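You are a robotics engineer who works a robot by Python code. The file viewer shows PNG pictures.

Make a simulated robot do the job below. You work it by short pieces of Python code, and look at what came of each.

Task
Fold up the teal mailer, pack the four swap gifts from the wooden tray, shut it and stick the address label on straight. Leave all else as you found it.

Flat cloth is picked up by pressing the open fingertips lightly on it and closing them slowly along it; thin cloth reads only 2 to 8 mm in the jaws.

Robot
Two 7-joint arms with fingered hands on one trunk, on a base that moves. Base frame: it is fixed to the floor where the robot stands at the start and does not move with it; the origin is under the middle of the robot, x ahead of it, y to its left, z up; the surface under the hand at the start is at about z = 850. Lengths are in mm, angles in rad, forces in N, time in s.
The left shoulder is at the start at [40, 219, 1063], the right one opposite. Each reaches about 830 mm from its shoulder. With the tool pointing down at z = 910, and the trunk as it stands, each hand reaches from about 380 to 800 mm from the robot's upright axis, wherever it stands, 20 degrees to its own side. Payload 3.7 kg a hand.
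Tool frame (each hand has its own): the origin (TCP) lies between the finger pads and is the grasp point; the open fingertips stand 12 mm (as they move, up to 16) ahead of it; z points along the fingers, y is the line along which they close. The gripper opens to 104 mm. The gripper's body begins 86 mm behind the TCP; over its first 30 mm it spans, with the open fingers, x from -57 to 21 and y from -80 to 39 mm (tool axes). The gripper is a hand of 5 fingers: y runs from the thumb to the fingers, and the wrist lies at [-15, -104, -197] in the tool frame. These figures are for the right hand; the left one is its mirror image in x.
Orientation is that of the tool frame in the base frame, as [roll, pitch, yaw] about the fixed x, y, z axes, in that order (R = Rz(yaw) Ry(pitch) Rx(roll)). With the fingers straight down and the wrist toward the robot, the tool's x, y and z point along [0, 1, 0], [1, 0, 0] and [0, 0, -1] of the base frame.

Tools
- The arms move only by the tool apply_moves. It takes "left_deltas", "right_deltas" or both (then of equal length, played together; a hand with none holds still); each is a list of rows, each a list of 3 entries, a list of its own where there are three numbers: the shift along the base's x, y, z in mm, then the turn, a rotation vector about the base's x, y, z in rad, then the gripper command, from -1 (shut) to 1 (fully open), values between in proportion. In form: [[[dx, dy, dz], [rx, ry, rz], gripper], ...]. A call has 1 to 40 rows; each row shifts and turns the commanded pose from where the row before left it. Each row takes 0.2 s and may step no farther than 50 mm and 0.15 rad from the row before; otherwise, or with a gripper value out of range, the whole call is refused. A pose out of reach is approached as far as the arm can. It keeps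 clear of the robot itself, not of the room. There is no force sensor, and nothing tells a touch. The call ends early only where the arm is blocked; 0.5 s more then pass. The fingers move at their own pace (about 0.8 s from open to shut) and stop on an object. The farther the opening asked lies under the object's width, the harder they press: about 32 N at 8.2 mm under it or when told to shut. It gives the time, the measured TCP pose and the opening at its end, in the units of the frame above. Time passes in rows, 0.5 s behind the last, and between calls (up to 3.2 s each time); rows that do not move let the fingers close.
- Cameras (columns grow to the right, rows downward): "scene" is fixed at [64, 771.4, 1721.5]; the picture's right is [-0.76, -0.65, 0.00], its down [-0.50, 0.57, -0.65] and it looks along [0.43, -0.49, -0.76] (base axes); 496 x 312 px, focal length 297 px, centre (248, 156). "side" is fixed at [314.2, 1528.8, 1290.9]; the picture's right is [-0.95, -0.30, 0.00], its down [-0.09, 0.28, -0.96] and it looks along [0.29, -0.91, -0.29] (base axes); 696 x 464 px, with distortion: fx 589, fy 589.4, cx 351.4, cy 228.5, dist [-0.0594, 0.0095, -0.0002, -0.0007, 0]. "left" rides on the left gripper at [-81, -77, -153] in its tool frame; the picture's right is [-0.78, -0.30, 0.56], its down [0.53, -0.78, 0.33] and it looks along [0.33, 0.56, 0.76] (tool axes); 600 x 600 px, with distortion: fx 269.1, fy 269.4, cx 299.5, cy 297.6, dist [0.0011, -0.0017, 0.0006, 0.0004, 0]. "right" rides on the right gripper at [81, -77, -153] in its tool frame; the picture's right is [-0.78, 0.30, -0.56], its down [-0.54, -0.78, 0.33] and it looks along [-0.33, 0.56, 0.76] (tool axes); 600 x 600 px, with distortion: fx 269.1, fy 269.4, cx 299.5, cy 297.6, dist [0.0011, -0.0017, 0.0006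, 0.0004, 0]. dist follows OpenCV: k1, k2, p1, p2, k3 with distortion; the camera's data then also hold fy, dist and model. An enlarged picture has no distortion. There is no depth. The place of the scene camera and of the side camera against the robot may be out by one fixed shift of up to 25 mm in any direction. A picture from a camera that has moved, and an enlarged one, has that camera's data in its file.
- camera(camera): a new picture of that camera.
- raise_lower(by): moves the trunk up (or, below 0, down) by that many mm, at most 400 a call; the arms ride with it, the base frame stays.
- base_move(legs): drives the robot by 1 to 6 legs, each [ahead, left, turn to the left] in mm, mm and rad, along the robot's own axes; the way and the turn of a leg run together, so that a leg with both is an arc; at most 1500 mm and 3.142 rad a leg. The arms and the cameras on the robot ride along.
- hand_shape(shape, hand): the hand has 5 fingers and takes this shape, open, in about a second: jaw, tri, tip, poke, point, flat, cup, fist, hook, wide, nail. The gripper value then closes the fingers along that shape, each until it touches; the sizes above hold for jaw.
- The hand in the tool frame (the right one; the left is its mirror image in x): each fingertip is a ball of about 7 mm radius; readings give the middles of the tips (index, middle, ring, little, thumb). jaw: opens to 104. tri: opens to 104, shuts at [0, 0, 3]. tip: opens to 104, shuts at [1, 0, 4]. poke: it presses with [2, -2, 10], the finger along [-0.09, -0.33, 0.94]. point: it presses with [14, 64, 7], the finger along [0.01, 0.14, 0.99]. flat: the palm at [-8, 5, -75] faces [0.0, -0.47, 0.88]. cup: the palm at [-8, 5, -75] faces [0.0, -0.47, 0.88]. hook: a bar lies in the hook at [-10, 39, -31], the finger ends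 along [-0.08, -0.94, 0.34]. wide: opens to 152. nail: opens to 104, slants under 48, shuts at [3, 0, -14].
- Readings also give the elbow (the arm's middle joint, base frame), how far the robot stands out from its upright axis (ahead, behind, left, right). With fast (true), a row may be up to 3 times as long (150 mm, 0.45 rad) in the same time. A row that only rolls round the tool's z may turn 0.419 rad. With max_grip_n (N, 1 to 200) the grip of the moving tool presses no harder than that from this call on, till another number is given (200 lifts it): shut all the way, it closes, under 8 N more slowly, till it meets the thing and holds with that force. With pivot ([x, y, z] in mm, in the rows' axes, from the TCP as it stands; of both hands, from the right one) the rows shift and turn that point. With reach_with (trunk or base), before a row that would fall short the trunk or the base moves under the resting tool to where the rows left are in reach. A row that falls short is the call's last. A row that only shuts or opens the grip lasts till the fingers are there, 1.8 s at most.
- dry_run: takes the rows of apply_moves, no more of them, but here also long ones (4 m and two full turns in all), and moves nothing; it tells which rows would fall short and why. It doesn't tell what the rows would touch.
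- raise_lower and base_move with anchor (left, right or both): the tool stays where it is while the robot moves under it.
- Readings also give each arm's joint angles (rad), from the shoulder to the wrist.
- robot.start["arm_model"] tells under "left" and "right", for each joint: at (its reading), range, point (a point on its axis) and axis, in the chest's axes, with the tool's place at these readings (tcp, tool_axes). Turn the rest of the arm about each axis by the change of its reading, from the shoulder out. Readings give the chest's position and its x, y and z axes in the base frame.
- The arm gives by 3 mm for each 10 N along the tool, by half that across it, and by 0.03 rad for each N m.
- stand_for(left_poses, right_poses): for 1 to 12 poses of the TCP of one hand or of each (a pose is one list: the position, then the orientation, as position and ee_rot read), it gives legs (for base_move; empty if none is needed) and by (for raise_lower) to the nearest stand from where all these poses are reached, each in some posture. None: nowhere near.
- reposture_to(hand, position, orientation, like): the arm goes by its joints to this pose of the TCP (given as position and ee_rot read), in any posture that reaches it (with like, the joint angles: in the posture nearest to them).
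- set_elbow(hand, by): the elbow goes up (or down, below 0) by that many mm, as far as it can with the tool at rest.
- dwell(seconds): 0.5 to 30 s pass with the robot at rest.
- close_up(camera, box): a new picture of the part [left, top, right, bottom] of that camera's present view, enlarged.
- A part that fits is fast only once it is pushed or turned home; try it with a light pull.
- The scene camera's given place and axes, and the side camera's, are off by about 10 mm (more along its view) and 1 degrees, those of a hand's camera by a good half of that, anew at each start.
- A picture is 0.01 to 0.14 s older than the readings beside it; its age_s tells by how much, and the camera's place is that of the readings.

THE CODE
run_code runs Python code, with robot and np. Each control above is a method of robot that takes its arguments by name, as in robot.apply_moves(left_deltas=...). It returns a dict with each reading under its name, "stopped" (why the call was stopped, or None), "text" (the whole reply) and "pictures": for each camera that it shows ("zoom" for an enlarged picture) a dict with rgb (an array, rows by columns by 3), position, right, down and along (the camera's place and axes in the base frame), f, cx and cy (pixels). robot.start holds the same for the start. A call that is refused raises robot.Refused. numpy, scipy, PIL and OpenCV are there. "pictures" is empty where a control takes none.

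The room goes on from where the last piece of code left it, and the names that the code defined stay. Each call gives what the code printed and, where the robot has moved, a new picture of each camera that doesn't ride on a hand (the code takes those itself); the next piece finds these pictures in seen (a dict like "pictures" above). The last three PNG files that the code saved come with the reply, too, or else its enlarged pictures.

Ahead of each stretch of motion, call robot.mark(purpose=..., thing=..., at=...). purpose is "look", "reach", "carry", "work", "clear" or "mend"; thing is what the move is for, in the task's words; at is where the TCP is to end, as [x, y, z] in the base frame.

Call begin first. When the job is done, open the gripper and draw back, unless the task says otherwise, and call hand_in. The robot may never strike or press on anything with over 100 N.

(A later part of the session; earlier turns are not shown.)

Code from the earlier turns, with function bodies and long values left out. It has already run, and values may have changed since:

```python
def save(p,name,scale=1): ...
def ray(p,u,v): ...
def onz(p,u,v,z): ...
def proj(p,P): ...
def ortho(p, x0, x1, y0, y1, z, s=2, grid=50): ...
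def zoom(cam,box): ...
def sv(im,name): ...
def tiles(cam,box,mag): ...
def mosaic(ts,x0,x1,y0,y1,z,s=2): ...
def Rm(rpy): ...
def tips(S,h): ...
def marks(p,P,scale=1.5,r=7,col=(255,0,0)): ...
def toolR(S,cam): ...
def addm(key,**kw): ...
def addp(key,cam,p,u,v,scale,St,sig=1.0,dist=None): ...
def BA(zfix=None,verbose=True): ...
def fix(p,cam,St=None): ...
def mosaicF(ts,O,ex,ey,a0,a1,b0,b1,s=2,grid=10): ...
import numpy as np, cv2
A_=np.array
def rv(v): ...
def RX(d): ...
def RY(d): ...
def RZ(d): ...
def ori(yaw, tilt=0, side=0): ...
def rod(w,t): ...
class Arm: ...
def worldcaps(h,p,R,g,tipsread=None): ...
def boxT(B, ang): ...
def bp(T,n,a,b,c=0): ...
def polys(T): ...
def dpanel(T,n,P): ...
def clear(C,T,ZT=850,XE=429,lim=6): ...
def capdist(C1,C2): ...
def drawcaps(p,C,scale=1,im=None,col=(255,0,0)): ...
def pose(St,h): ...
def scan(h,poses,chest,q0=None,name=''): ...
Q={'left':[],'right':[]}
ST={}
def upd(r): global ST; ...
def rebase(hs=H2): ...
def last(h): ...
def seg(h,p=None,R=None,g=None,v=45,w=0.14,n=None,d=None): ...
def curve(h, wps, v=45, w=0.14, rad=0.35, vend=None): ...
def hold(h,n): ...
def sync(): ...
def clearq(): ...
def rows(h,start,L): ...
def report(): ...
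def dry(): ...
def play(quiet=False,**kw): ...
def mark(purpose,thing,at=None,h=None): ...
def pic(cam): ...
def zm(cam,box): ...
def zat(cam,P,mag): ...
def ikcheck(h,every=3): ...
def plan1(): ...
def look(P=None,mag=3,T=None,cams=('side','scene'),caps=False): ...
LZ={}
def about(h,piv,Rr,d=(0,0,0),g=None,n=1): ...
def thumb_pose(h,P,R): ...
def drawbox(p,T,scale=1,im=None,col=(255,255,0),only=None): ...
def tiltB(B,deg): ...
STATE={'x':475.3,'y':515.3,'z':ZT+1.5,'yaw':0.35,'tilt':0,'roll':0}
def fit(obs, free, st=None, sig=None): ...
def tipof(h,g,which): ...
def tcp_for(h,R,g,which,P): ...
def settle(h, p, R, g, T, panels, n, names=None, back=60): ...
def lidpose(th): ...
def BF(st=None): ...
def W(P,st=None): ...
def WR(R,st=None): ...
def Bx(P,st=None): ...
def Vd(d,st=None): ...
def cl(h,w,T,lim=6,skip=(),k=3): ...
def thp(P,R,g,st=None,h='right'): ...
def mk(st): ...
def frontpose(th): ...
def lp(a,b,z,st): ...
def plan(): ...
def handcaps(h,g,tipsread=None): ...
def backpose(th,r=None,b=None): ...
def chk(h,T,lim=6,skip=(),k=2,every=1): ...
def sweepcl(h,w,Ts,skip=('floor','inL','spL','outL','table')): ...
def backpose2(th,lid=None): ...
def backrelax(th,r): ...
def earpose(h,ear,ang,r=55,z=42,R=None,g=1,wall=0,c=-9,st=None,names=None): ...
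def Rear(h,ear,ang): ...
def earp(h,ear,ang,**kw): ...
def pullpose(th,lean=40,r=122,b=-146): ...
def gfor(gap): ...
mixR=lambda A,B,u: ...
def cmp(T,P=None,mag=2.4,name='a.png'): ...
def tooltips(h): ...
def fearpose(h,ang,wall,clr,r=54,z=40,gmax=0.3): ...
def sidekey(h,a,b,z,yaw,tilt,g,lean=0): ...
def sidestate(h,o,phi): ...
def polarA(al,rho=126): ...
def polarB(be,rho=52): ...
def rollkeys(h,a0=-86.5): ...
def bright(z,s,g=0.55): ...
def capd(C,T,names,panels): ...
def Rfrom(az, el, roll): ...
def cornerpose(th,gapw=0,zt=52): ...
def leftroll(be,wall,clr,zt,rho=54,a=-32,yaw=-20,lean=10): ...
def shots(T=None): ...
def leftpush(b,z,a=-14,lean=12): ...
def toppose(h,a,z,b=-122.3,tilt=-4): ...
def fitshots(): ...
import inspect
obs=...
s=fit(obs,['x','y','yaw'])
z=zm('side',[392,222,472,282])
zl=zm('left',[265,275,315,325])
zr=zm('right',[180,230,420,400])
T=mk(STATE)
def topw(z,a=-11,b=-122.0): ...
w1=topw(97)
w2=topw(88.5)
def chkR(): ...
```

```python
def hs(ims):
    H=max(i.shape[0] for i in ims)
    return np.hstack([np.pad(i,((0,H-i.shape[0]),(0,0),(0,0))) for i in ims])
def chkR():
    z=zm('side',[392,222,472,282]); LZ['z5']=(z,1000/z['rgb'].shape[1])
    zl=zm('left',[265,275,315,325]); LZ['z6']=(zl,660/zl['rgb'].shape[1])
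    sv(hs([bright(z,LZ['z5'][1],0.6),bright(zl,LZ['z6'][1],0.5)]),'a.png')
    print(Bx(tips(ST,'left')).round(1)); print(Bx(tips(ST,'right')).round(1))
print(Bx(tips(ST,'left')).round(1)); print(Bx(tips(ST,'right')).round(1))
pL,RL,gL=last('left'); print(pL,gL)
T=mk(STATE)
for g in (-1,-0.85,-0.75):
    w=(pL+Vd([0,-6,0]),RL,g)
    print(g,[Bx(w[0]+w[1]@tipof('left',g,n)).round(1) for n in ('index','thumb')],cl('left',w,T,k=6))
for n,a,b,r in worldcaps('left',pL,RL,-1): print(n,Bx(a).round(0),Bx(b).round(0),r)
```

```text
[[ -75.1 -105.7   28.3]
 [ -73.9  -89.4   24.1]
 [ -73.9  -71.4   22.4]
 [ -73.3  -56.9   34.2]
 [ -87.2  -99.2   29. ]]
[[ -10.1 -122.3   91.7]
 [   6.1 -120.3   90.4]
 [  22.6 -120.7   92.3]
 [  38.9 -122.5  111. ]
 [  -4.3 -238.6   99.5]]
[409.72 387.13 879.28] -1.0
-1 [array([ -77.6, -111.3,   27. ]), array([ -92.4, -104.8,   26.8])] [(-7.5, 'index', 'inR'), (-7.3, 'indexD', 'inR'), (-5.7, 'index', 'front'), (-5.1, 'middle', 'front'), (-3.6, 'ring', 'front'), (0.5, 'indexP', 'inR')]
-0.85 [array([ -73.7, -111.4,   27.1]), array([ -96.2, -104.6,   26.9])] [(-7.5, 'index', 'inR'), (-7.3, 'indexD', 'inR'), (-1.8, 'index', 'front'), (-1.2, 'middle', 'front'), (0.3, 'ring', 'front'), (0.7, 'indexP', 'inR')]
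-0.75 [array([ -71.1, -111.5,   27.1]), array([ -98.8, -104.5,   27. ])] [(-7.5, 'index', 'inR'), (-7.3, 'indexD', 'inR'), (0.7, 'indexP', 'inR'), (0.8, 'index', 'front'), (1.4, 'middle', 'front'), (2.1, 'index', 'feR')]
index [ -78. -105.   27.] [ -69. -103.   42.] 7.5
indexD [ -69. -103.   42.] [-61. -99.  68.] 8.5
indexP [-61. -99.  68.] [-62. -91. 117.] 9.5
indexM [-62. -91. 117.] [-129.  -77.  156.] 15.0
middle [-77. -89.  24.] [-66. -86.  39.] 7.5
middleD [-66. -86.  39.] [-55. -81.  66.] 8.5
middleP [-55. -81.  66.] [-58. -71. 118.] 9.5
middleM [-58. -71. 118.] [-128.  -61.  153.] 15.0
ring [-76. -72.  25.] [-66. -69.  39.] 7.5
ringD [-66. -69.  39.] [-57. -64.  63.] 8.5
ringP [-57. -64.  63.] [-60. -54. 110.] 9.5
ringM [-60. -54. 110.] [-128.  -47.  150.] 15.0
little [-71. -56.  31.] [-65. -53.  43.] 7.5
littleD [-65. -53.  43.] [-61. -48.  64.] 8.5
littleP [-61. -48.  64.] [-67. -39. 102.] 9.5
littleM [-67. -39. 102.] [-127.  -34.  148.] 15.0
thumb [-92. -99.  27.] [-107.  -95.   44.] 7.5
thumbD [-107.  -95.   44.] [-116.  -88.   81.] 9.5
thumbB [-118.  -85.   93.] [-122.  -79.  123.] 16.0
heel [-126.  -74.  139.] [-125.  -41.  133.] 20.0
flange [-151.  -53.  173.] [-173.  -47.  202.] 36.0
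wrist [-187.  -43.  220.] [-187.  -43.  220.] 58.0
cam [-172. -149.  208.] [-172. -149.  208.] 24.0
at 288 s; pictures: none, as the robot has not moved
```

```python
clearq()
seg('left',pL+Vd([1,0,0]),RL,-0.72,n=1); seg('left',pL+Vd([1.5,-6,0]),RL,-0.72,n=3); hold('left',1)
seg('right',*topw(87),n=2); hold('right',3)
print(dry()['text'][:60])
mark('work','inner wall on the right: press out against the ears',h='left'); play(max_grip_n=8)
chkR()
```

```text
5 rows: every row is in reach
left fingertips at the last pose, as now bent (base frame): [[421.0, 374.0, 878.0], [420.0, 391.0, 875.0], [419.0, 408.0, 873.0], [419.0, 424.0, 884.0], [408.0, 380.0, 879.0]]
right fingertips at the last pose, as now bent (base frame): [[485.0, 368.0, 937.0], [501.0, 371.0, 935.0], [517.0, 373.0, 938.0], [534.0, 372.0, 956.0], [500.0, 252.0, 946.0]]
every row is in reach
left fingertips at the last pose, as n
l at [412.5 381.1 880.8] off [ 0.8 -0.2  1.5] [ 0.2 -0.1  0.1] w 14.1 q [ 1.43  0.02 -1.42  1.87  0.79 -1.74  1.8 ] elb [355.5, 715.5, 1021.4]
r at [494.4 310.2 945.8] off [-1.  -2.8  3. ] [ 0.8 -0.1 -0.1] w 97.0 q [ 1.49  0.78 -1.17  1.41 -1.17  1.61  2.22] elb [287.5, 76.0, 1053.8]
t 291.9 stopped None chest [3.2, 501.8, 1063.6]
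[[ -70.1 -112.    30. ]
 [ -68.5  -95.3   25. ]
 [ -68.6  -77.4   24.6]
 [ -68.   -61.7   35.5]
 [ -91.7 -104.5   30.3]]
[[ -11.5 -123.4   90.8]
 [   5.3 -124.6   88.4]
 [  21.2 -121.9   91.5]
 [  37.4 -123.8  110.2]
 [  -6.9 -240.9   98.2]]
at 292 s; pictures: scene, side, a.png
```

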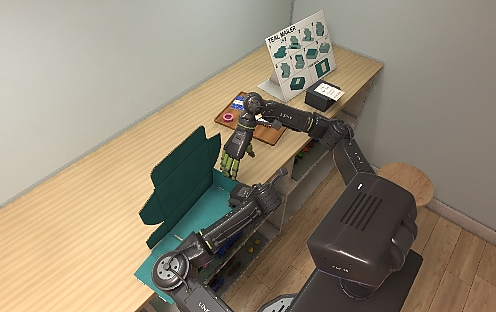

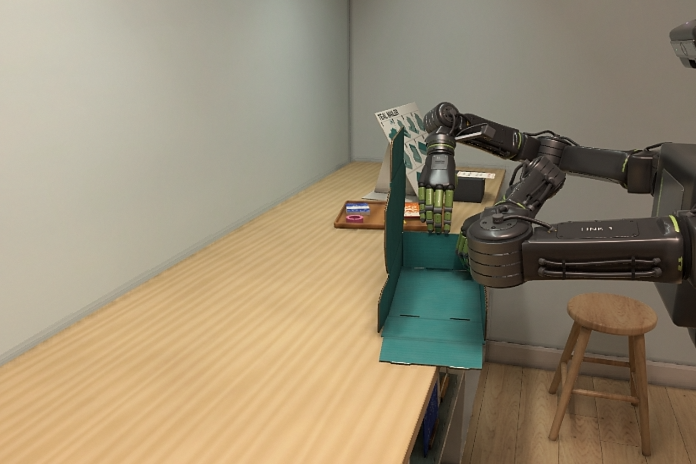

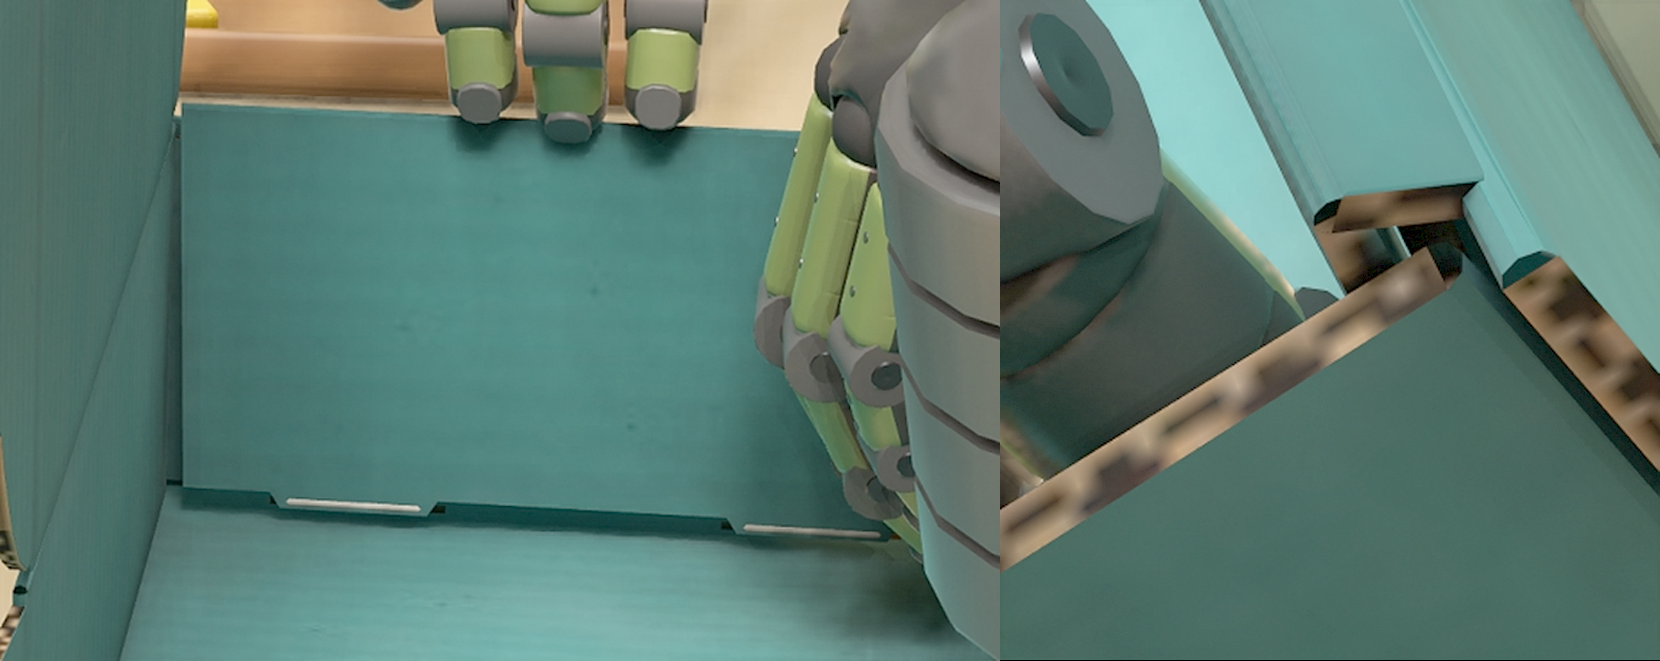

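```python
fitshots()
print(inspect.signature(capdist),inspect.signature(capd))
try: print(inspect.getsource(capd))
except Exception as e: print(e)
```

```text
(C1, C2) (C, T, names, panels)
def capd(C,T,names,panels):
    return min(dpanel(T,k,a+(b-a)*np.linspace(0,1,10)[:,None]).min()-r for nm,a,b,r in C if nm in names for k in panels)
at 295 s; pictures: a.png, b.png
```

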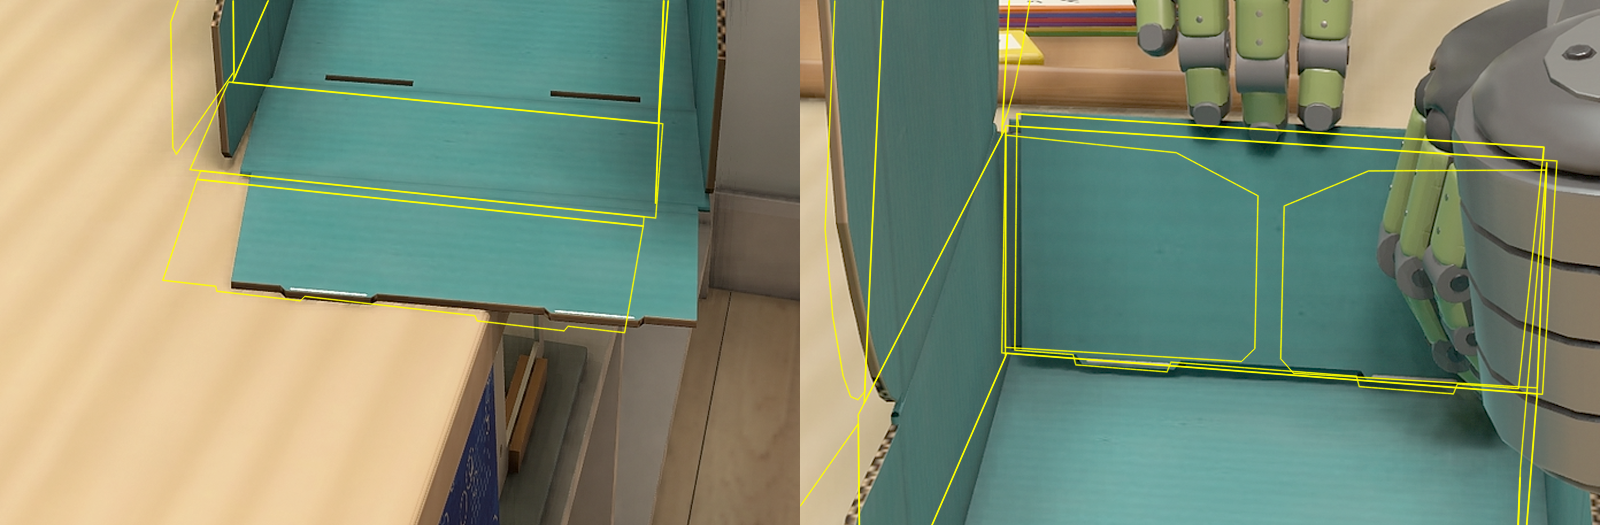

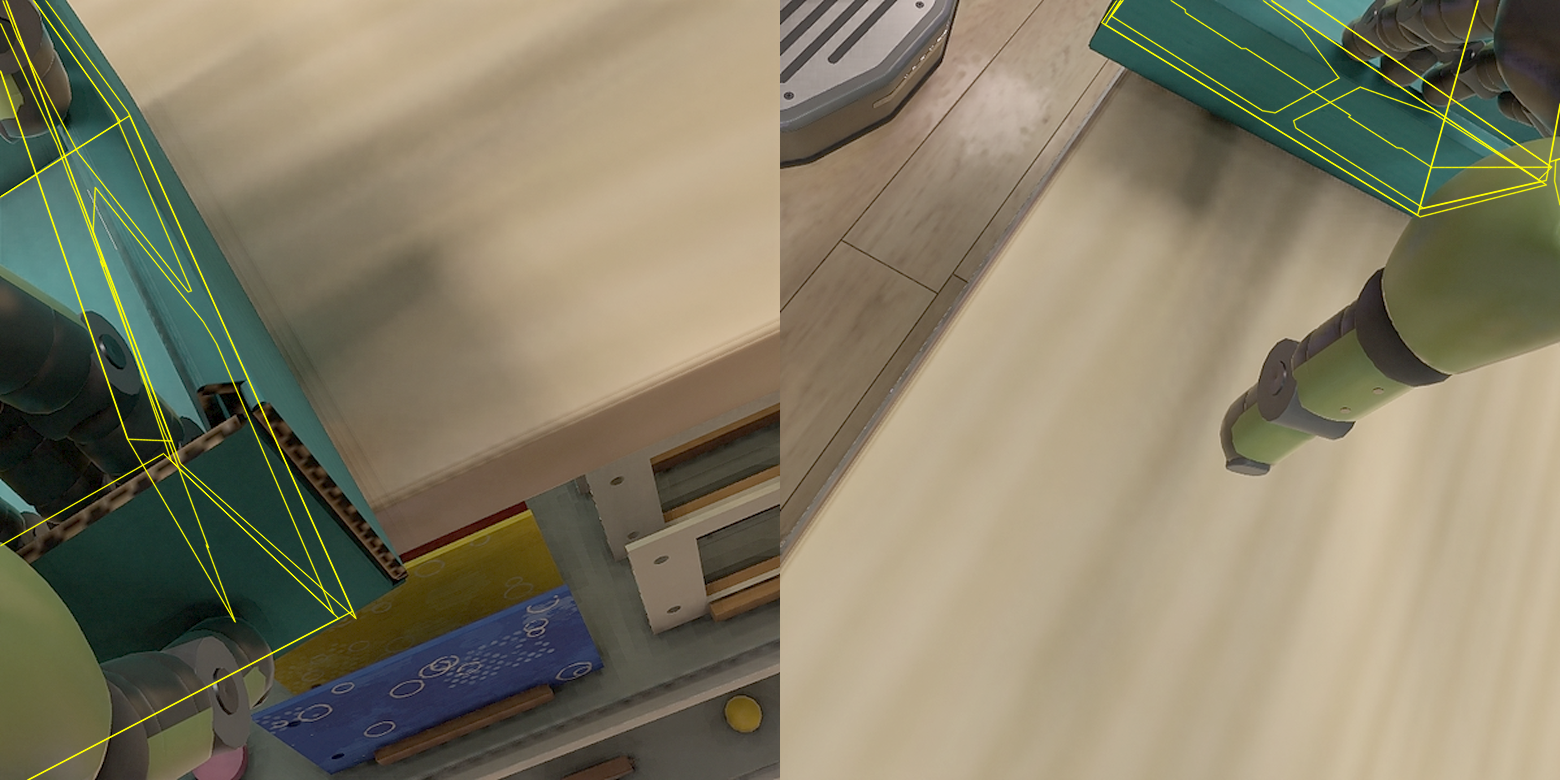

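```python
obs=[('z4',232,283,'inL',76,280.6),('z4',697,321,'inL',-76,280.6),('z4',326,77,'floor',60,119.2),('z4',413,83,'floor',26.5,119.2),('z4',551,93,'floor',-26.5,119.2),('z4',640,99,'floor',-60,119.2),
     ('z3',1090-780,46,'outR',-83,-125.7,-1.5),('z2',404,578,'outR',-83,-125.7,-1.5),('z2',264,402,'outR',-83,-200.8,-1.5),('z2',242,382,'spR',-79,-200.8,-1.5),('z2',205,386,'spR',-79,-207.6,-1.5),('z2',236,415,'front',-156.4,-122.6,1.5),
     ('z5',183,488,'inR',76,-280.6,-1.5),('z5',428,514,'inR',29,-283.7,-1.5),('z5',738,533,'inR',-29,-283.7,-1.5),('z5',183,106,'inR',79,-207.6,-1.5),('z2',92,196,'inR',57,-283,-1.5),('z2',116,247,'inR',29,-283,-1.5)]
s=fit(obs,['x','y','yaw','outR','spR','inR','front'])
STATE.update(s); T=mk(STATE)
for n,a,b in [('outR',0,-200.8),('spR',0,-207.6),('inR',0,-280.6),('inR',0,-283.7)]: print(n,Bx(bp(T,n,a,b)).round(1))
print(Bx(tips(ST,'left')).round(1)); print(Bx(tips(ST,'right')).round(1))
z2,s2=LZ['z2']; z5,s5=LZ['z5']
sv(hs([drawbox(z2,T,s2,bright(z2,s2,0.5)),drawbox(z5,T,s5,bright(z5,s5,0.5))]),'a.png')
```

```text
{'x': 479.7, 'y': 485.5, 'yaw': 7.8, 'outR': 89.5, 'spR': 47.5, 'inR': 122.4, 'front': 89.4} res [0.7 0.8 0.1 0.3 0.1 0.2 0.9 2.  1.2 1.3 0.7 1.2 1.3 1.1 1.5 1.5 1.5 3.1]
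outR [   0.  -126.4   76.6]
spR [   0.  -121.4   81.2]
inR [   0.  -108.     9.5]
inR [   0.  -107.4    6.4]
[[ -69.1 -102.4   30. ]
 [ -66.5  -85.8   25. ]
 [ -65.6  -67.9   24.6]
 [ -64.   -52.3   35.5]
 [ -90.2  -93.6   30.3]]
[[ -11.3 -117.2   90.8]
 [   5.4 -119.3   88.4]
 [  21.4 -117.6   91.5]
 [  37.5 -120.4  110.2]
 [ -13.5 -234.7   98.2]]
at 295 s; pictures: a.png
```

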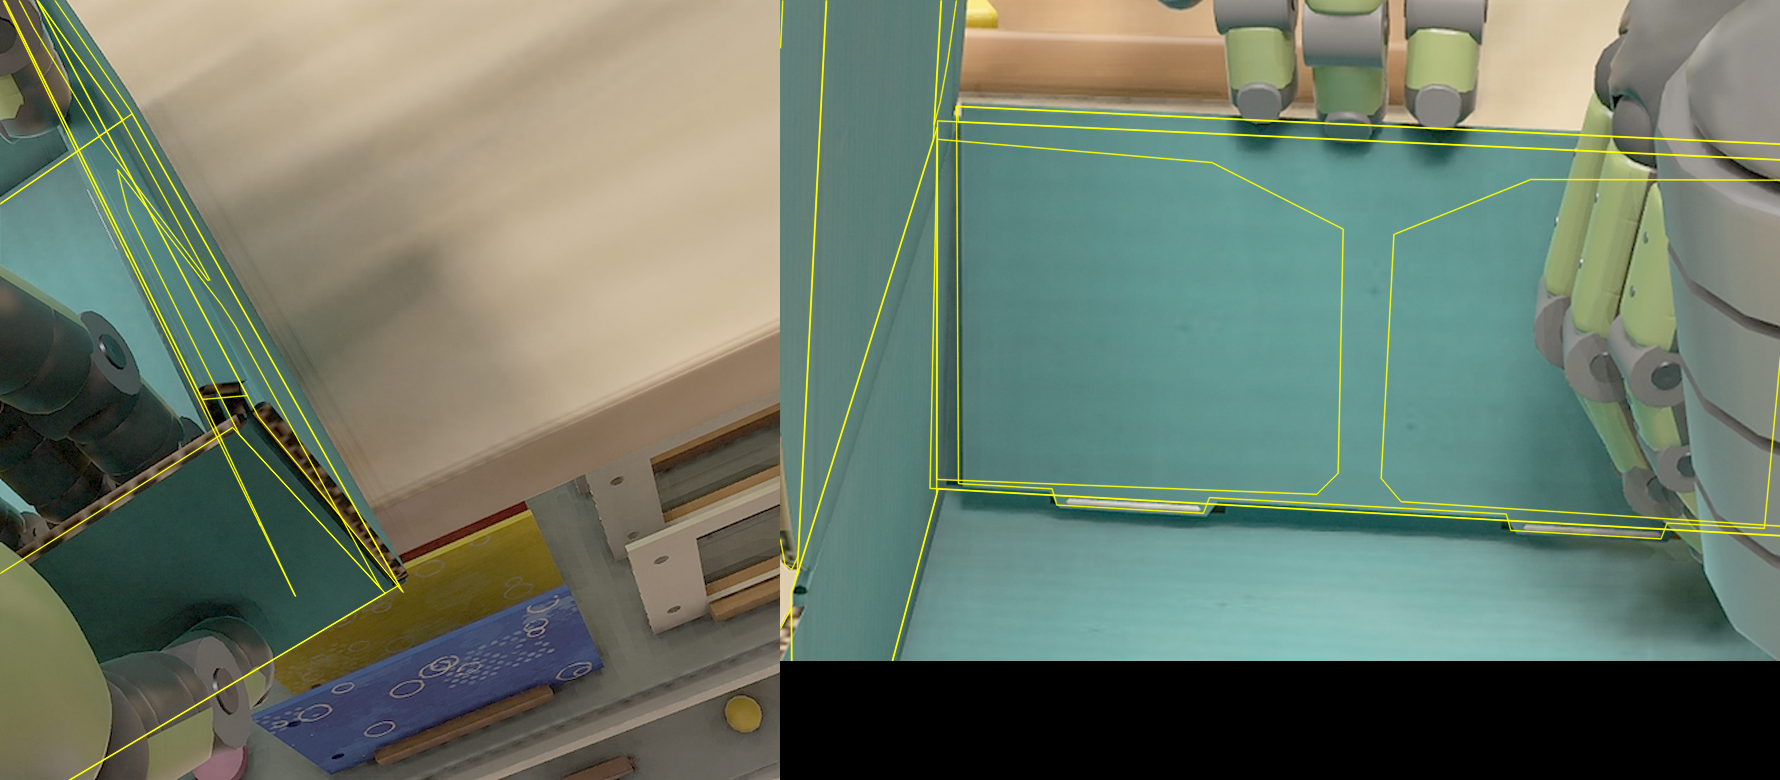

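```python
clearq()
pR,RR,gR=last('right'); pL,RL,gL=last('left')
CRc=worldcaps('right',*pose(ST,'right')[:2],1.0) if False else worldcaps('right',pR+A_([-1,-2.8,3]),RR,1.0)
RL2=RZ(3.4)@RL
def lp(a,b,z,g,R=RL2): return tcp_for('left',R,g,'index',W([a,b,z])),R,g
for a,b,z,g in [(-69,-102.4,28.5,-0.72),(-50,-102.5,25,-0.3),(-30,-103,22,0.1),(-12,-103,21,0.4),(-12,-112,21,0.4),(-12,-112,21,0.7),(-25,-112,21,0.3)]:
    w=lp(a,b,z,g); C=worldcaps('left',*w)
    print(a,b,z,g,'thumb',Bx(w[0]+w[1]@tipof('left',g,'thumb')).round(0),cl('left',w,T,k=7,lim=8),capdist(C,CRc))
for n,a,b,r in CRc: print(n,Bx(a).round(0),Bx(b).round(0),r)
for n,a,b,r in worldcaps('left',*lp(-12,-112,21,0.4)): print(n,Bx(a).round(0),Bx(b).round(0),r)
```

```text
-69 -102.4 28.5 -0.72 thumb [-98. -95.  28.] [(-0.0, 'index', 'inR'), (3.7, 'index', 'front'), (4.1, 'indexD', 'inR'), (4.1, 'middle', 'front'), (5.7, 'ring', 'front'), (7.6, 'thumb', 'front')] (np.float64(33.8), 'indexP', 'index')
-50 -102.5 25 -0.3 thumb [-101.  -95.   25.] [(-0.7, 'index', 'inR'), (3.7, 'indexD', 'inR')] (np.float64(24.0), 'indexP', 'index')
-30 -103 22 0.1 thumb [-101.  -95.   22.] [(-1.8, 'index', 'inR'), (2.9, 'indexD', 'inR'), (7.7, 'middle', 'floor')] (np.float64(14.9), 'indexP', 'index')
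-12 -103 21 0.4 thumb [-99. -94.  21.] [(-2.0, 'index', 'inR'), (2.9, 'indexD', 'inR'), (3.5, 'thumbB', 'front'), (6.6, 'middle', 'floor'), (7.3, 'ring', 'floor')] (np.float64(9.6), 'indexP', 'index')
-12 -112 21 0.4 thumb [ -99. -103.   21.] [(-7.5, 'index', 'inR'), (-5.9, 'indexD', 'inR'), (1.6, 'index', 'feR'), (2.3, 'indexP', 'inR'), (3.4, 'indexD', 'feR'), (3.5, 'thumbB', 'front'), (4.7, 'middle', 'inR')] (np.float64(1.7), 'indexP', 'index')
-12 -112 21 0.7 thumb [-114. -103.   21.] [(-7.5, 'index', 'inR'), (-5.8, 'indexD', 'inR'), (1.6, 'index', 'feR'), (2.5, 'indexP', 'inR'), (3.4, 'indexD', 'feR'), (4.7, 'middle', 'inR'), (4.9, 'index', 'outR')] (np.float64(5.8), 'indexP', 'index')
-25 -112 21 0.3 thumb [-107. -103.   21.] [(-7.5, 'index', 'inR'), (-6.0, 'indexD', 'inR'), (1.6, 'index', 'feR'), (2.2, 'indexP', 'inR'), (3.3, 'indexD', 'feR'), (4.7, 'middle', 'inR'), (4.9, 'index', 'outR')] (np.float64(8.5), 'indexP', 'index')
index [ -12. -117.   90.] [ -12. -121.  107.] 7.5
indexD [ -12. -121.  107.] [ -12. -128.  134.] 8.5
indexP [ -12. -128.  134.] [ -12. -147.  182.] 9.5
indexM [ -12. -147.  182.] [  -9. -212.  227.] 15.0
middle [   5. -118.   88.] [   6. -116.  107.] 7.5
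middleD [   6. -116.  107.] [   8. -120.  136.] 8.5
middleP [   8. -120.  136.] [   9. -144.  186.] 9.5
middleM [   9. -144.  186.] [   7. -213.  226.] 15.0
ring [  22. -118.   91.] [  23. -117.  109.] 7.5
ringD [  23. -117.  109.] [  25. -122.  136.] 8.5
ringP [  25. -122.  136.] [  26. -149.  180.] 9.5
ringM [  26. -149.  180.] [  22. -214.  226.] 15.0
little [  38. -120.  109.] [  39. -126.  121.] 7.5
littleD [  39. -126.  121.] [  40. -136.  141.] 8.5
littleP [  40. -136.  141.] [  41. -157.  175.] 9.5
littleM [  41. -157.  175.] [  34. -214.  225.] 15.0
thumb [ -13. -235.   98.] [ -11. -230.  119.] 7.5
thumbD [ -11. -230.  119.] [  -9. -219.  154.] 9.5
thumbB [  -8. -216.  166.] [  -6. -207.  194.] 16.0
heel [  -3. -210.  211.] [  30. -212.  209.] 20.0
flange [  10. -234.  249.] [  11. -254.  279.] 36.0
wrist [  11. -267.  299.] [  11. -267.  299.] 58.0
cam [ -90. -245.  271.] [ -90. -245.  271.] 24.0
index [ -12. -112.   21.] [ -10. -109.   38.] 7.5
indexD [ -10. -109.   38.] [ -13. -105.   65.] 8.5
indexP [ -13. -105.   65.] [-33. -97. 110.] 9.5
indexM [-33. -97. 110.] [-100.  -82.  150.] 15.0
middle [-11. -95.  17.] [ -7. -92.  35.] 7.5
middleD [ -7. -92.  35.] [ -7. -87.  64.] 8.5
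middleP [ -7. -87.  64.] [-28. -77. 111.] 9.5
middleM [-28. -77. 111.] [-99. -67. 146.] 15.0
ring [-10. -78.  18.] [ -7. -75.  35.] 7.5
ringD [ -7. -75.  35.] [ -9. -69.  60.] 8.5
ringP [ -9. -69.  60.] [-31. -60. 103.] 9.5
ringM [-31. -60. 103.] [-99. -53. 144.] 15.0
little [-10. -61.  31.] [-11. -58.  44.] 7.5
littleD [-11. -58.  44.] [-16. -53.  64.] 8.5
littleP [-16. -53.  64.] [-37. -45.  95.] 9.5
littleM [-37. -45.  95.] [-98. -40. 141.] 15.0
thumb [ -99. -103.   21.] [-106.  -99.   41.] 7.5
thumbD [-106.  -99.   41.] [-102.  -92.   77.] 9.5
thumbB [-99. -90.  89.] [-93. -85. 116.] 16.0
heel [-96. -80. 133.] [-95. -47. 126.] 20.0
flange [-122.  -59.  166.] [-144.  -53.  195.] 36.0
wrist [-158.  -49.  214.] [-158.  -49.  214.] 58.0
cam [-143. -154.  201.] [-143. -154.  201.] 24.0
at 295 s; pictures: none, as the robot has not moved
```

```python
clearq()
seg('right',pR+A_([0,0.5,-6]),RR,1.0,n=3)
hold('left',2)
curve('left',[lp(-60,-101.5,27,-0.45,mixR(RL,RL2,0.3)),lp(-38,-101.3,23,0.1,mixR(RL,RL2,0.8)),lp(-19,-101.5,21,0.55)],v=12)
seg('left',*lp(-18,-110,21,0.55),n=3); hold('left',1)
hold('right',len(Q['left'])-len(Q['right']))
chk('left',T,k=3); print(dry()['text'][:60])
mark('work','inner wall on the right: press out against the ears, top down',h='left'); play()
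chkR()
```

```text
0 [412. 381. 879.] -0.72 zmin 866 [(0.2, 'index', 'inR'), (3.8, 'indexD', 'inR'), (4.8, 'index', 'front')]
1 [412. 381. 879.] -0.72 zmin 866 [(0.2, 'index', 'inR'), (3.8, 'indexD', 'inR'), (4.8, 'index', 'front')]
2 [419. 383. 875.] 0.02 zmin 862 [(0.1, 'index', 'inR'), (4.7, 'indexD', 'inR')]
3 [427. 384. 873.] 0.55 zmin 859 [(-0.5, 'index', 'inR'), (4.5, 'indexD', 'inR')]
4 [428. 381. 873.] 0.55 zmin 859 [(-3.3, 'index', 'inR'), (1.7, 'indexD', 'inR')]
5 [428. 378. 873.] 0.55 zmin 859 [(-6.1, 'index', 'inR'), (-1.1, 'indexD', 'inR')]
6 [429. 376. 873.] 0.55 zmin 859 [(-7.5, 'index', 'inR'), (-3.9, 'indexD', 'inR'), (3.6, 'index', 'feR')]
7 [429. 376. 873.] 0.55 zmin 859 [(-7.5, 'index', 'inR'), (-3.9, 'indexD', 'inR'), (3.6, 'index', 'feR')]
8 rows: every row is in reach
left fingertips at the last pose, as now bent (base frame): [[442.0, 369.0, 872.0], [441.0, 386.0, 867.0], [439.0, 403.0, 866.0], [437.0, 419.0, 877.0], [421.0, 373.0, 872.0]]
right fingertips at the last pose, as now bent (base frame): [[485.0, 369.0, 931.0], [501.0, 371.0, 929.0], [517.0, 373.0, 932.0], [534.0, 373.0, 950.0], [500.0, 253.0, 940.0]]
every row is in reach
left fingertips at the last pose, as n
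l at [429.2 374.7 872.1] off [ 0.2 -0.9 -0.4] [ 0.4  0.1 -0.2] w 79.4 q [ 1.42 -0.01 -1.43  1.79  0.77 -1.74  1.81] elb [354.9, 705.8, 1020.1]
r at [496.1 311.7 935.7] off [ 0.7 -1.8 -1.1] [ 0.2  0.2 -0.1] w 97.6 q [ 1.49  0.78 -1.18  1.41 -1.18  1.6   2.22] elb [284.7, 77.2, 1052.1]
t 299.0 stopped None chest [4.1, 500.9, 1062.4]
[[ -17.2 -112.3   20. ]
 [ -17.6  -94.6   16. ]
 [ -16.2  -77.7   17.8]
 [ -18.1  -60.8   27.9]
 [-112.9 -101.9   19.8]]
[[  -9.5 -116.    80.1]
 [   6.8 -116.8   77.5]
 [  23.3 -116.4   80.6]
 [  39.5 -119.    99.2]
 [ -11.6 -233.4   88.8]]
at 299 s; pictures: scene, side, a.png
```

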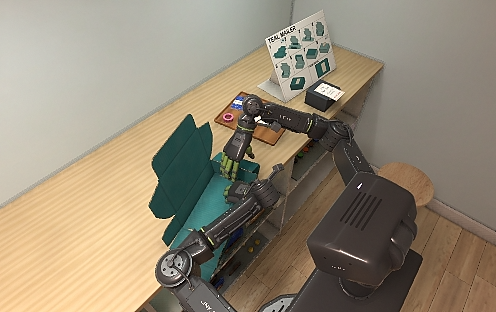

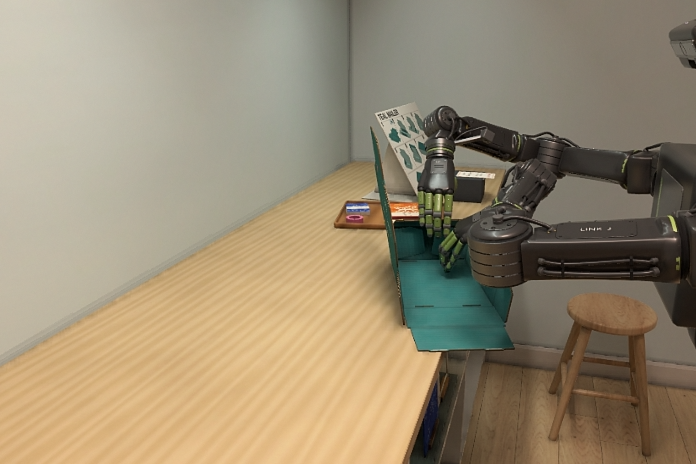

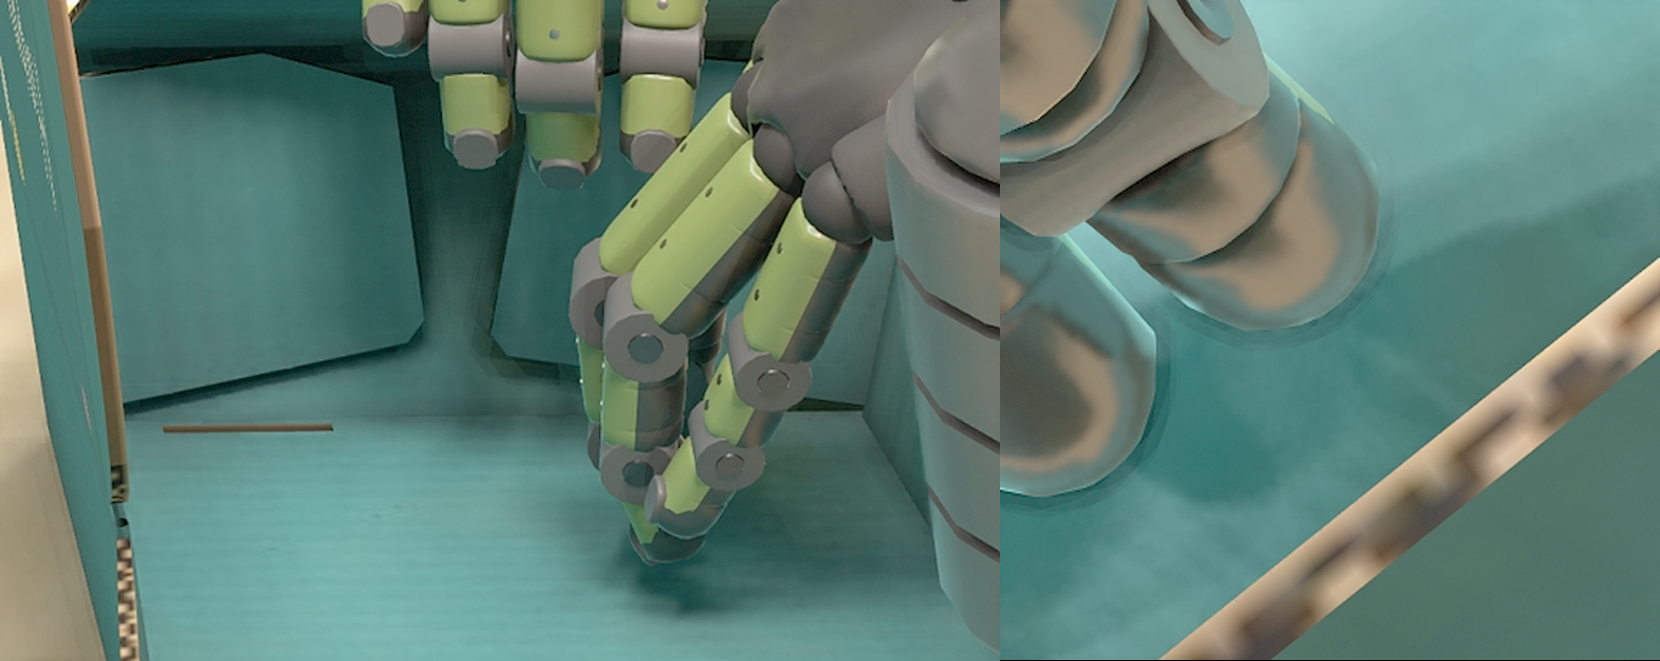

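```python
z1=zm('side',[350,160,540,370]); z2=zm('scene',[130,95,290,295])
s1=1000/z1['rgb'].shape[0]; s2=1000/z2['rgb'].shape[0]; LZ['z1']=(z1,s1); LZ['z2']=(z2,s2)
sv(hs([bright(z1,s1,0.7),bright(z2,s2,0.7)]),'a.png')
pl=pic('left'); pr=pic('right'); LZ['l']=(pl,1.5); LZ['r']=(pr,1.5)
sv(hs([bright(pl,1.5,0.7),bright(pr,1.5,0.7)]),'b.png')
```

```text
at 303 s; pictures: b.png
```

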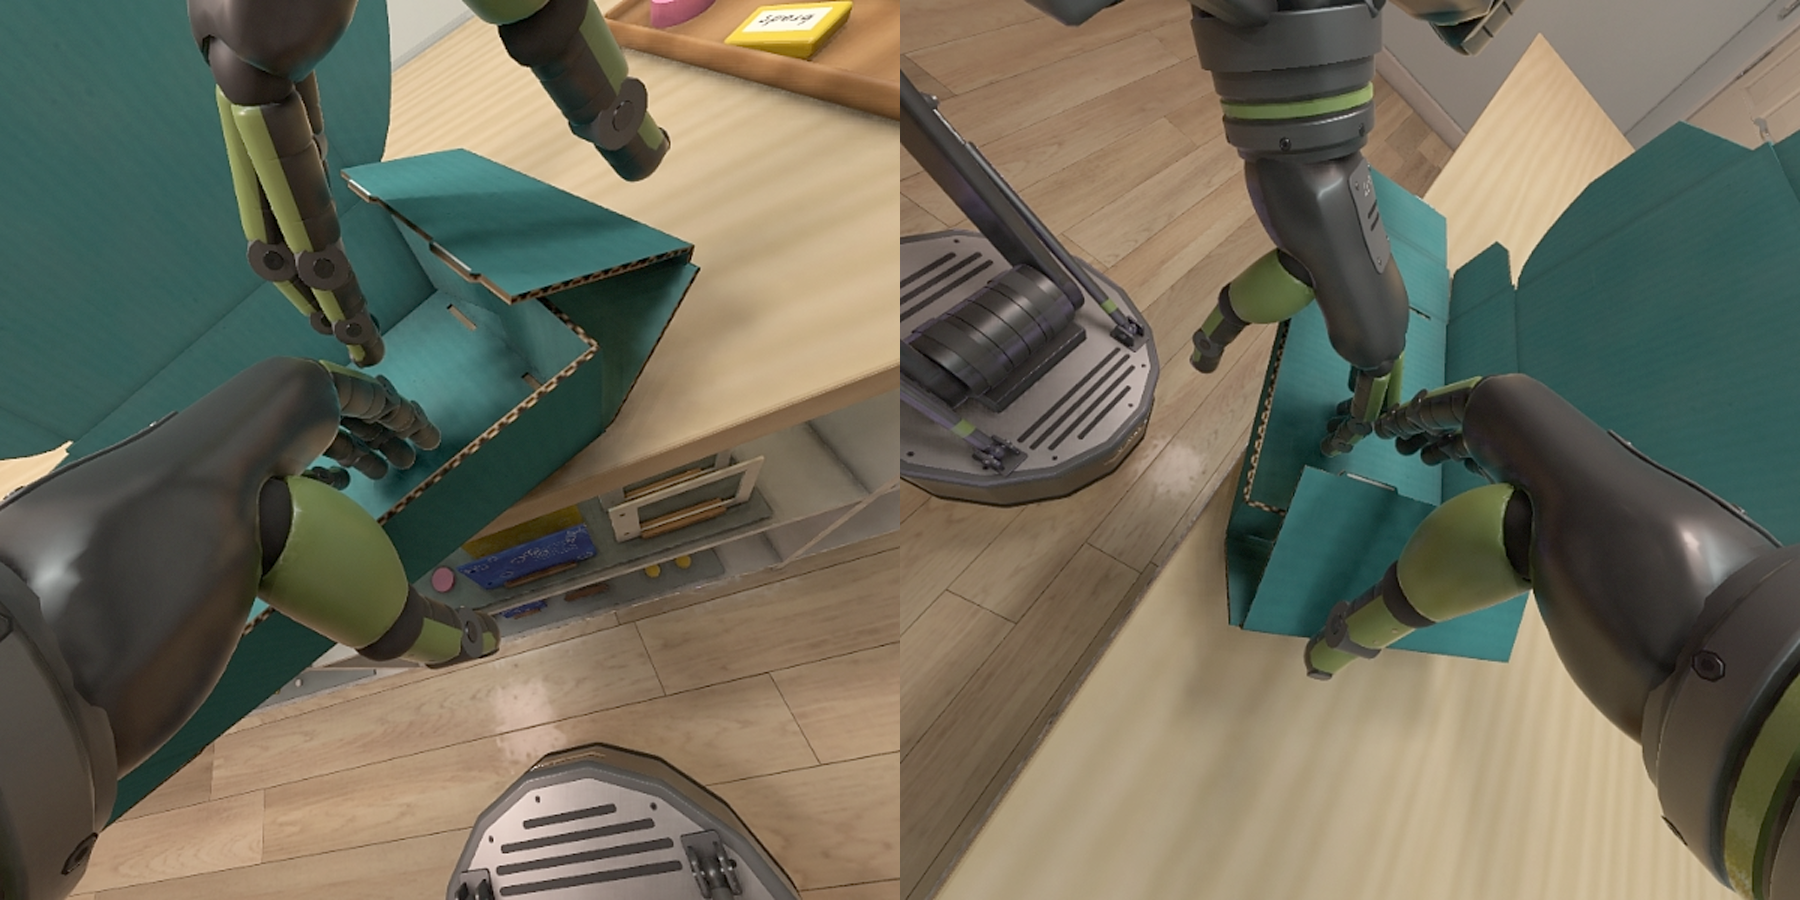

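View a.png

```text
The path a.png is not an absolute path, it should start with `/`. Maybe you meant /a.png?
```

```python
s1=800/z1['rgb'].shape[0]; s2=800/z2['rgb'].shape[0]; LZ['z1']=(z1,s1); LZ['z2']=(z2,s2)
sv(hs([bright(z1,s1,0.7),bright(z2,s2,0.7)]),'c.png'); print(z1['rgb'].shape,z2['rgb'].shape)
```

```text
(460, 696, 3) (312, 496, 3)
at 303 s; pictures: none, as the robot has not moved
```

```python
s1=1.9; s2=2.8; LZ['z1']=(z1,s1); LZ['z2']=(z2,s2)
sv(bright(z1,s1,0.7),'a.png'); sv(bright(z2,s2,0.7),'c.png')
```

```text
at 303 s; pictures: a.png, c.png
```

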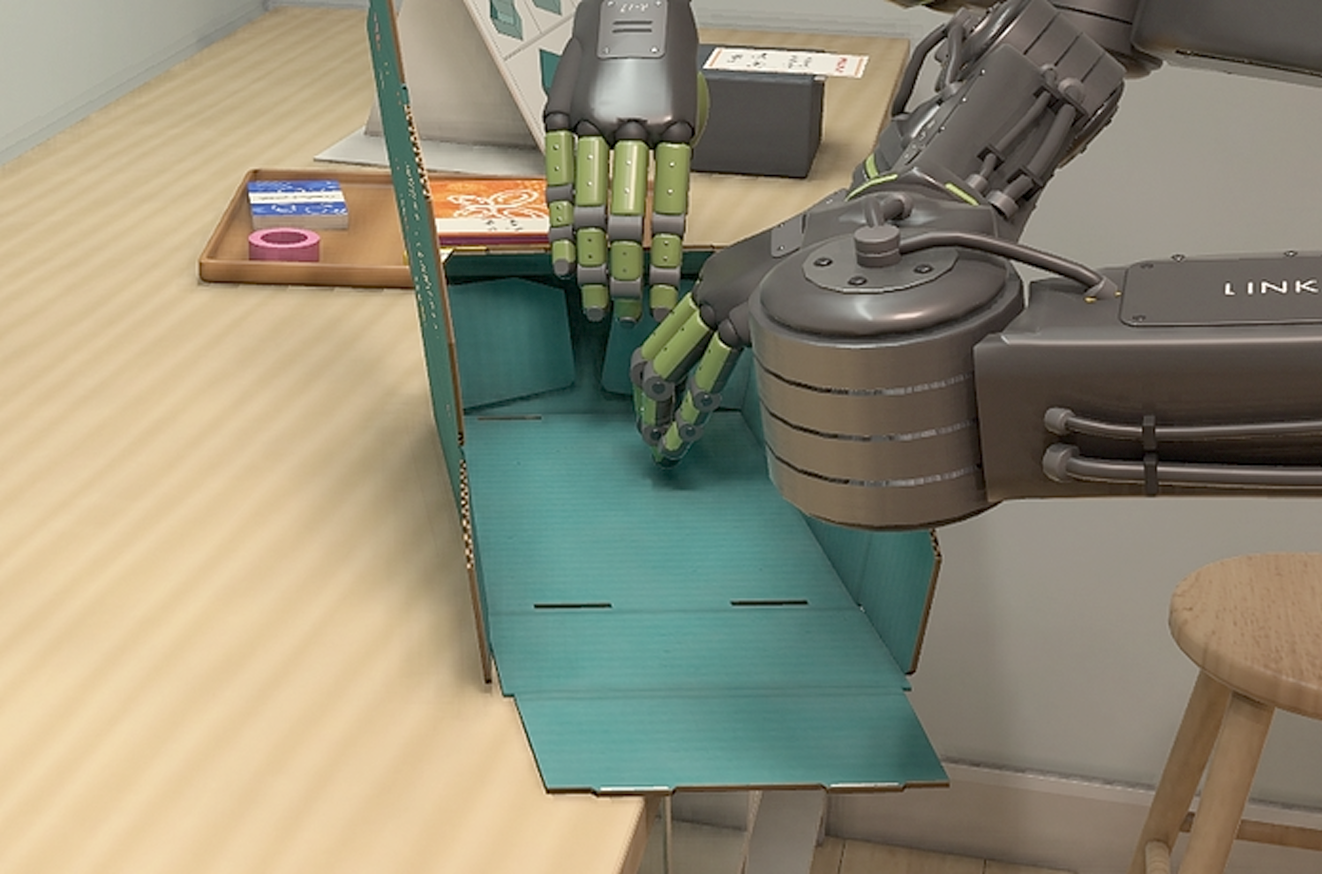

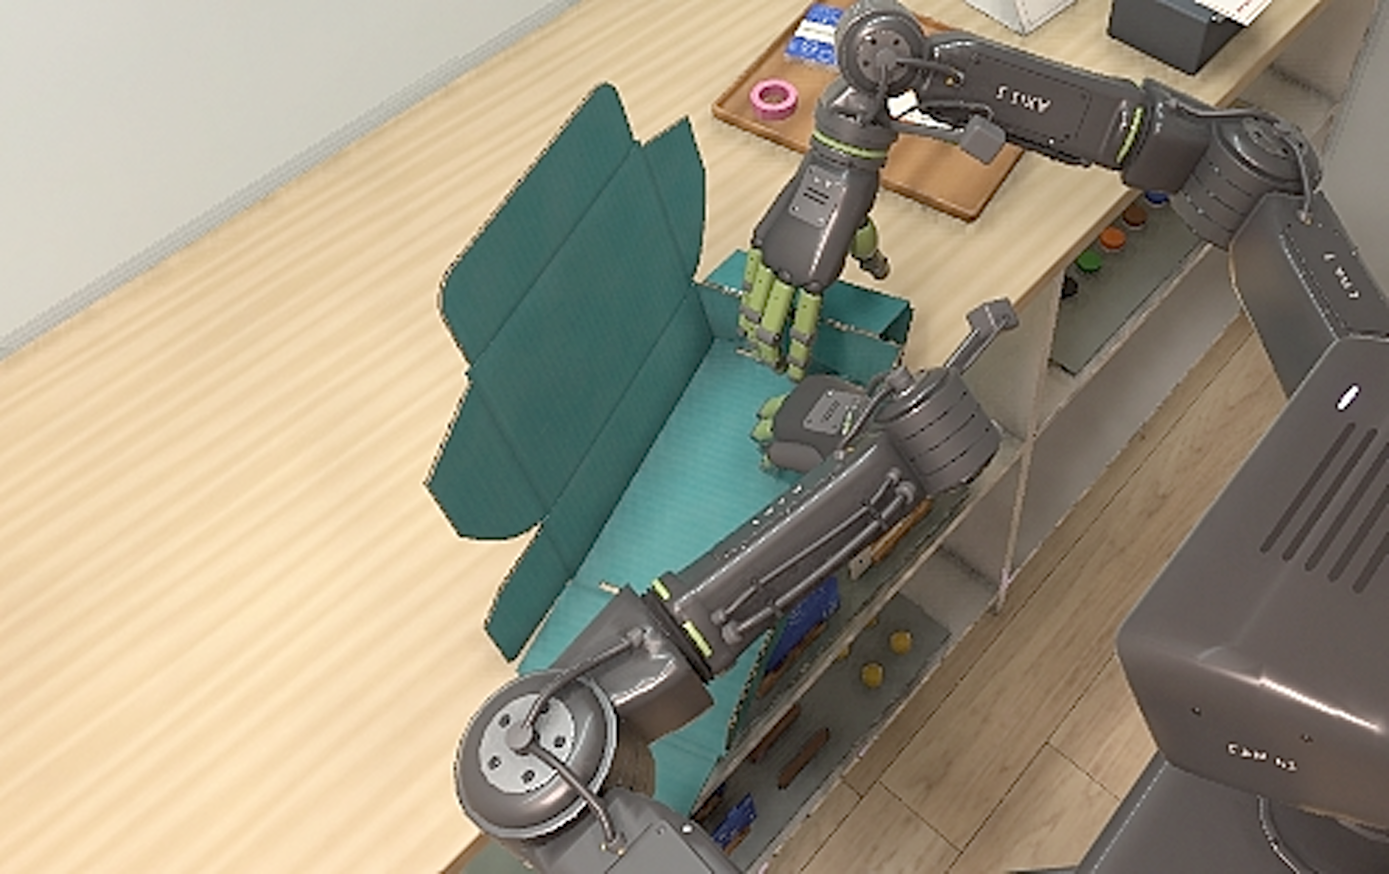

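```python
obs=[('z1',547,789,'inL',76,280.6),('z1',948,782,'inL',-76,280.6),('z1',535,606,'floor',60,119.2),('z1',611,605,'floor',26.5,119.2),('z1',732,603,'floor',-26.5,119.2),('z1',807,602,'floor',-60,119.2),('z1',478,419,'floor',60,-119.2),('z1',541,418,'floor',26.5,-119.2),
 ('l',608,431,'outR',-83,-125.7,-1.5),('l',699,268,'outR',-83,-200.8,-1.5),('l',693,246,'spR',-79,-207.6,-1.5),('l',512,296,'inR',-76,-280.6,-1.5),('l',342,171,'inR',76,-280.6,-1.5),('l',464,149,'inR',79,-207.6,-1.5),('l',594,346,'front',-156.4,-122.6,0),('l',540,298,'feR',-151,-175,0),
 ('r',1229-900,625,'outR',-83,-200.8,-1.5),('r',1508-900,661,'inR',79,-207.6,-1.5),('r',1306-900,467,'inR',-76,-280.6,-1.5),('r',1247-900,501,'front',-156.4,-122.6,0),
 ('z1',940,556,'feL',-138.5,200,0),('z1',915,674,'feL',-89,200,0),('z1',488,682,'beL',89,200,0),('z1',470,566,'beL',138.5,200,0),('z2',697,283,'back',156.4,-122.6,0),('z2',543,522,'back',156.4,122.6,0),('z2',640,143,'lid',315.4,-114.5,0),('z2',469,376,'lid',315.4,114.5,0),('z2',689,117,'flR',286,-180,0),('z2',427,486,'flL',286,180,0),
 ('z5',412,342,'beR',89,-200,0),('z5',394,86,'beR',138.5,-200,0),('z5',264,55,'beR',151,-175,0),('z5',490,335,'feR',-89,-200,0)]
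st=dict(STATE); st.update(x=470,y=410,yaw=17,outR=50,spR=20,inR=85,front=82,back=83)
s=fit(obs,['x','y','yaw','outR','spR','inR','front','back','lid','feR','beR','feL','beL','flR','flL'],st,sig={'x':50,'y':50,'yaw':30})
STATE.update(s); T=mk(STATE)
pl,_=LZ['l']; pr,_=LZ['r']
sv(hs([drawbox(pl,T,1.5,bright(pl,1.5,0.7)),drawbox(pr,T,1.5,bright(pr,1.5,0.7))]),'b.png'); sv(drawbox(z1,T,s1,bright(z1,s1,0.7)),'a.png')
print(Bx(tips(ST,'left')).round(1)); print(Bx(tips(ST,'right')).round(1))
for n,a,b in [('outR',0,-200.8),('spR',0,-207.6),('inR',0,-280.6),('inR',0,-283.7)]: print(n,Bx(bp(T,n,a,b)).round(1))
```

```text
{'x': 487.6, 'y': 436.4, 'yaw': 19.0, 'outR': 51.4, 'spR': 25.0, 'inR': 78.1, 'front': 83.1, 'back': 82.0, 'lid': -1.5, 'feR': 79.2, 'beR': 81.5, 'feL': -2.0, 'beL': -5.5, 'flR': -0.3, 'flL': -0.6} res [ 0.4  0.9  0.4  0.3  0.5  0.3  0.3  0.4  0.3  0.7  0.9  0.1  1.   2.2  1.  16.5  1.5  1.2  1.7  0.7  1.6  1.   1.1  1.1  0.8  2.7  0.5  0.2  0.2  0.2  4.2
  0.9  0.2  2.6]
[[ -30.3  -57.8   20. ]
 [ -27.2  -40.4   16. ]
 [ -22.5  -24.1   17.8]
 [ -21.1   -7.1   27.9]
 [-122.1  -28.9   19.8]]
[[ -23.4  -62.9   80.1]
 [  -7.6  -66.9   77.5]
 [   8.6  -69.6   80.6]
 [  24.   -75.4   99.2]
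 [ -48.4 -177.7   88.8]]
outR [  -0.  -172.5   60.2]
spR [   0.  -174.1   66.8]
inR [   0.  -108.2   98.1]
inR [   0.  -105.4   99.5]
at 303 s; pictures: b.png, a.png
```

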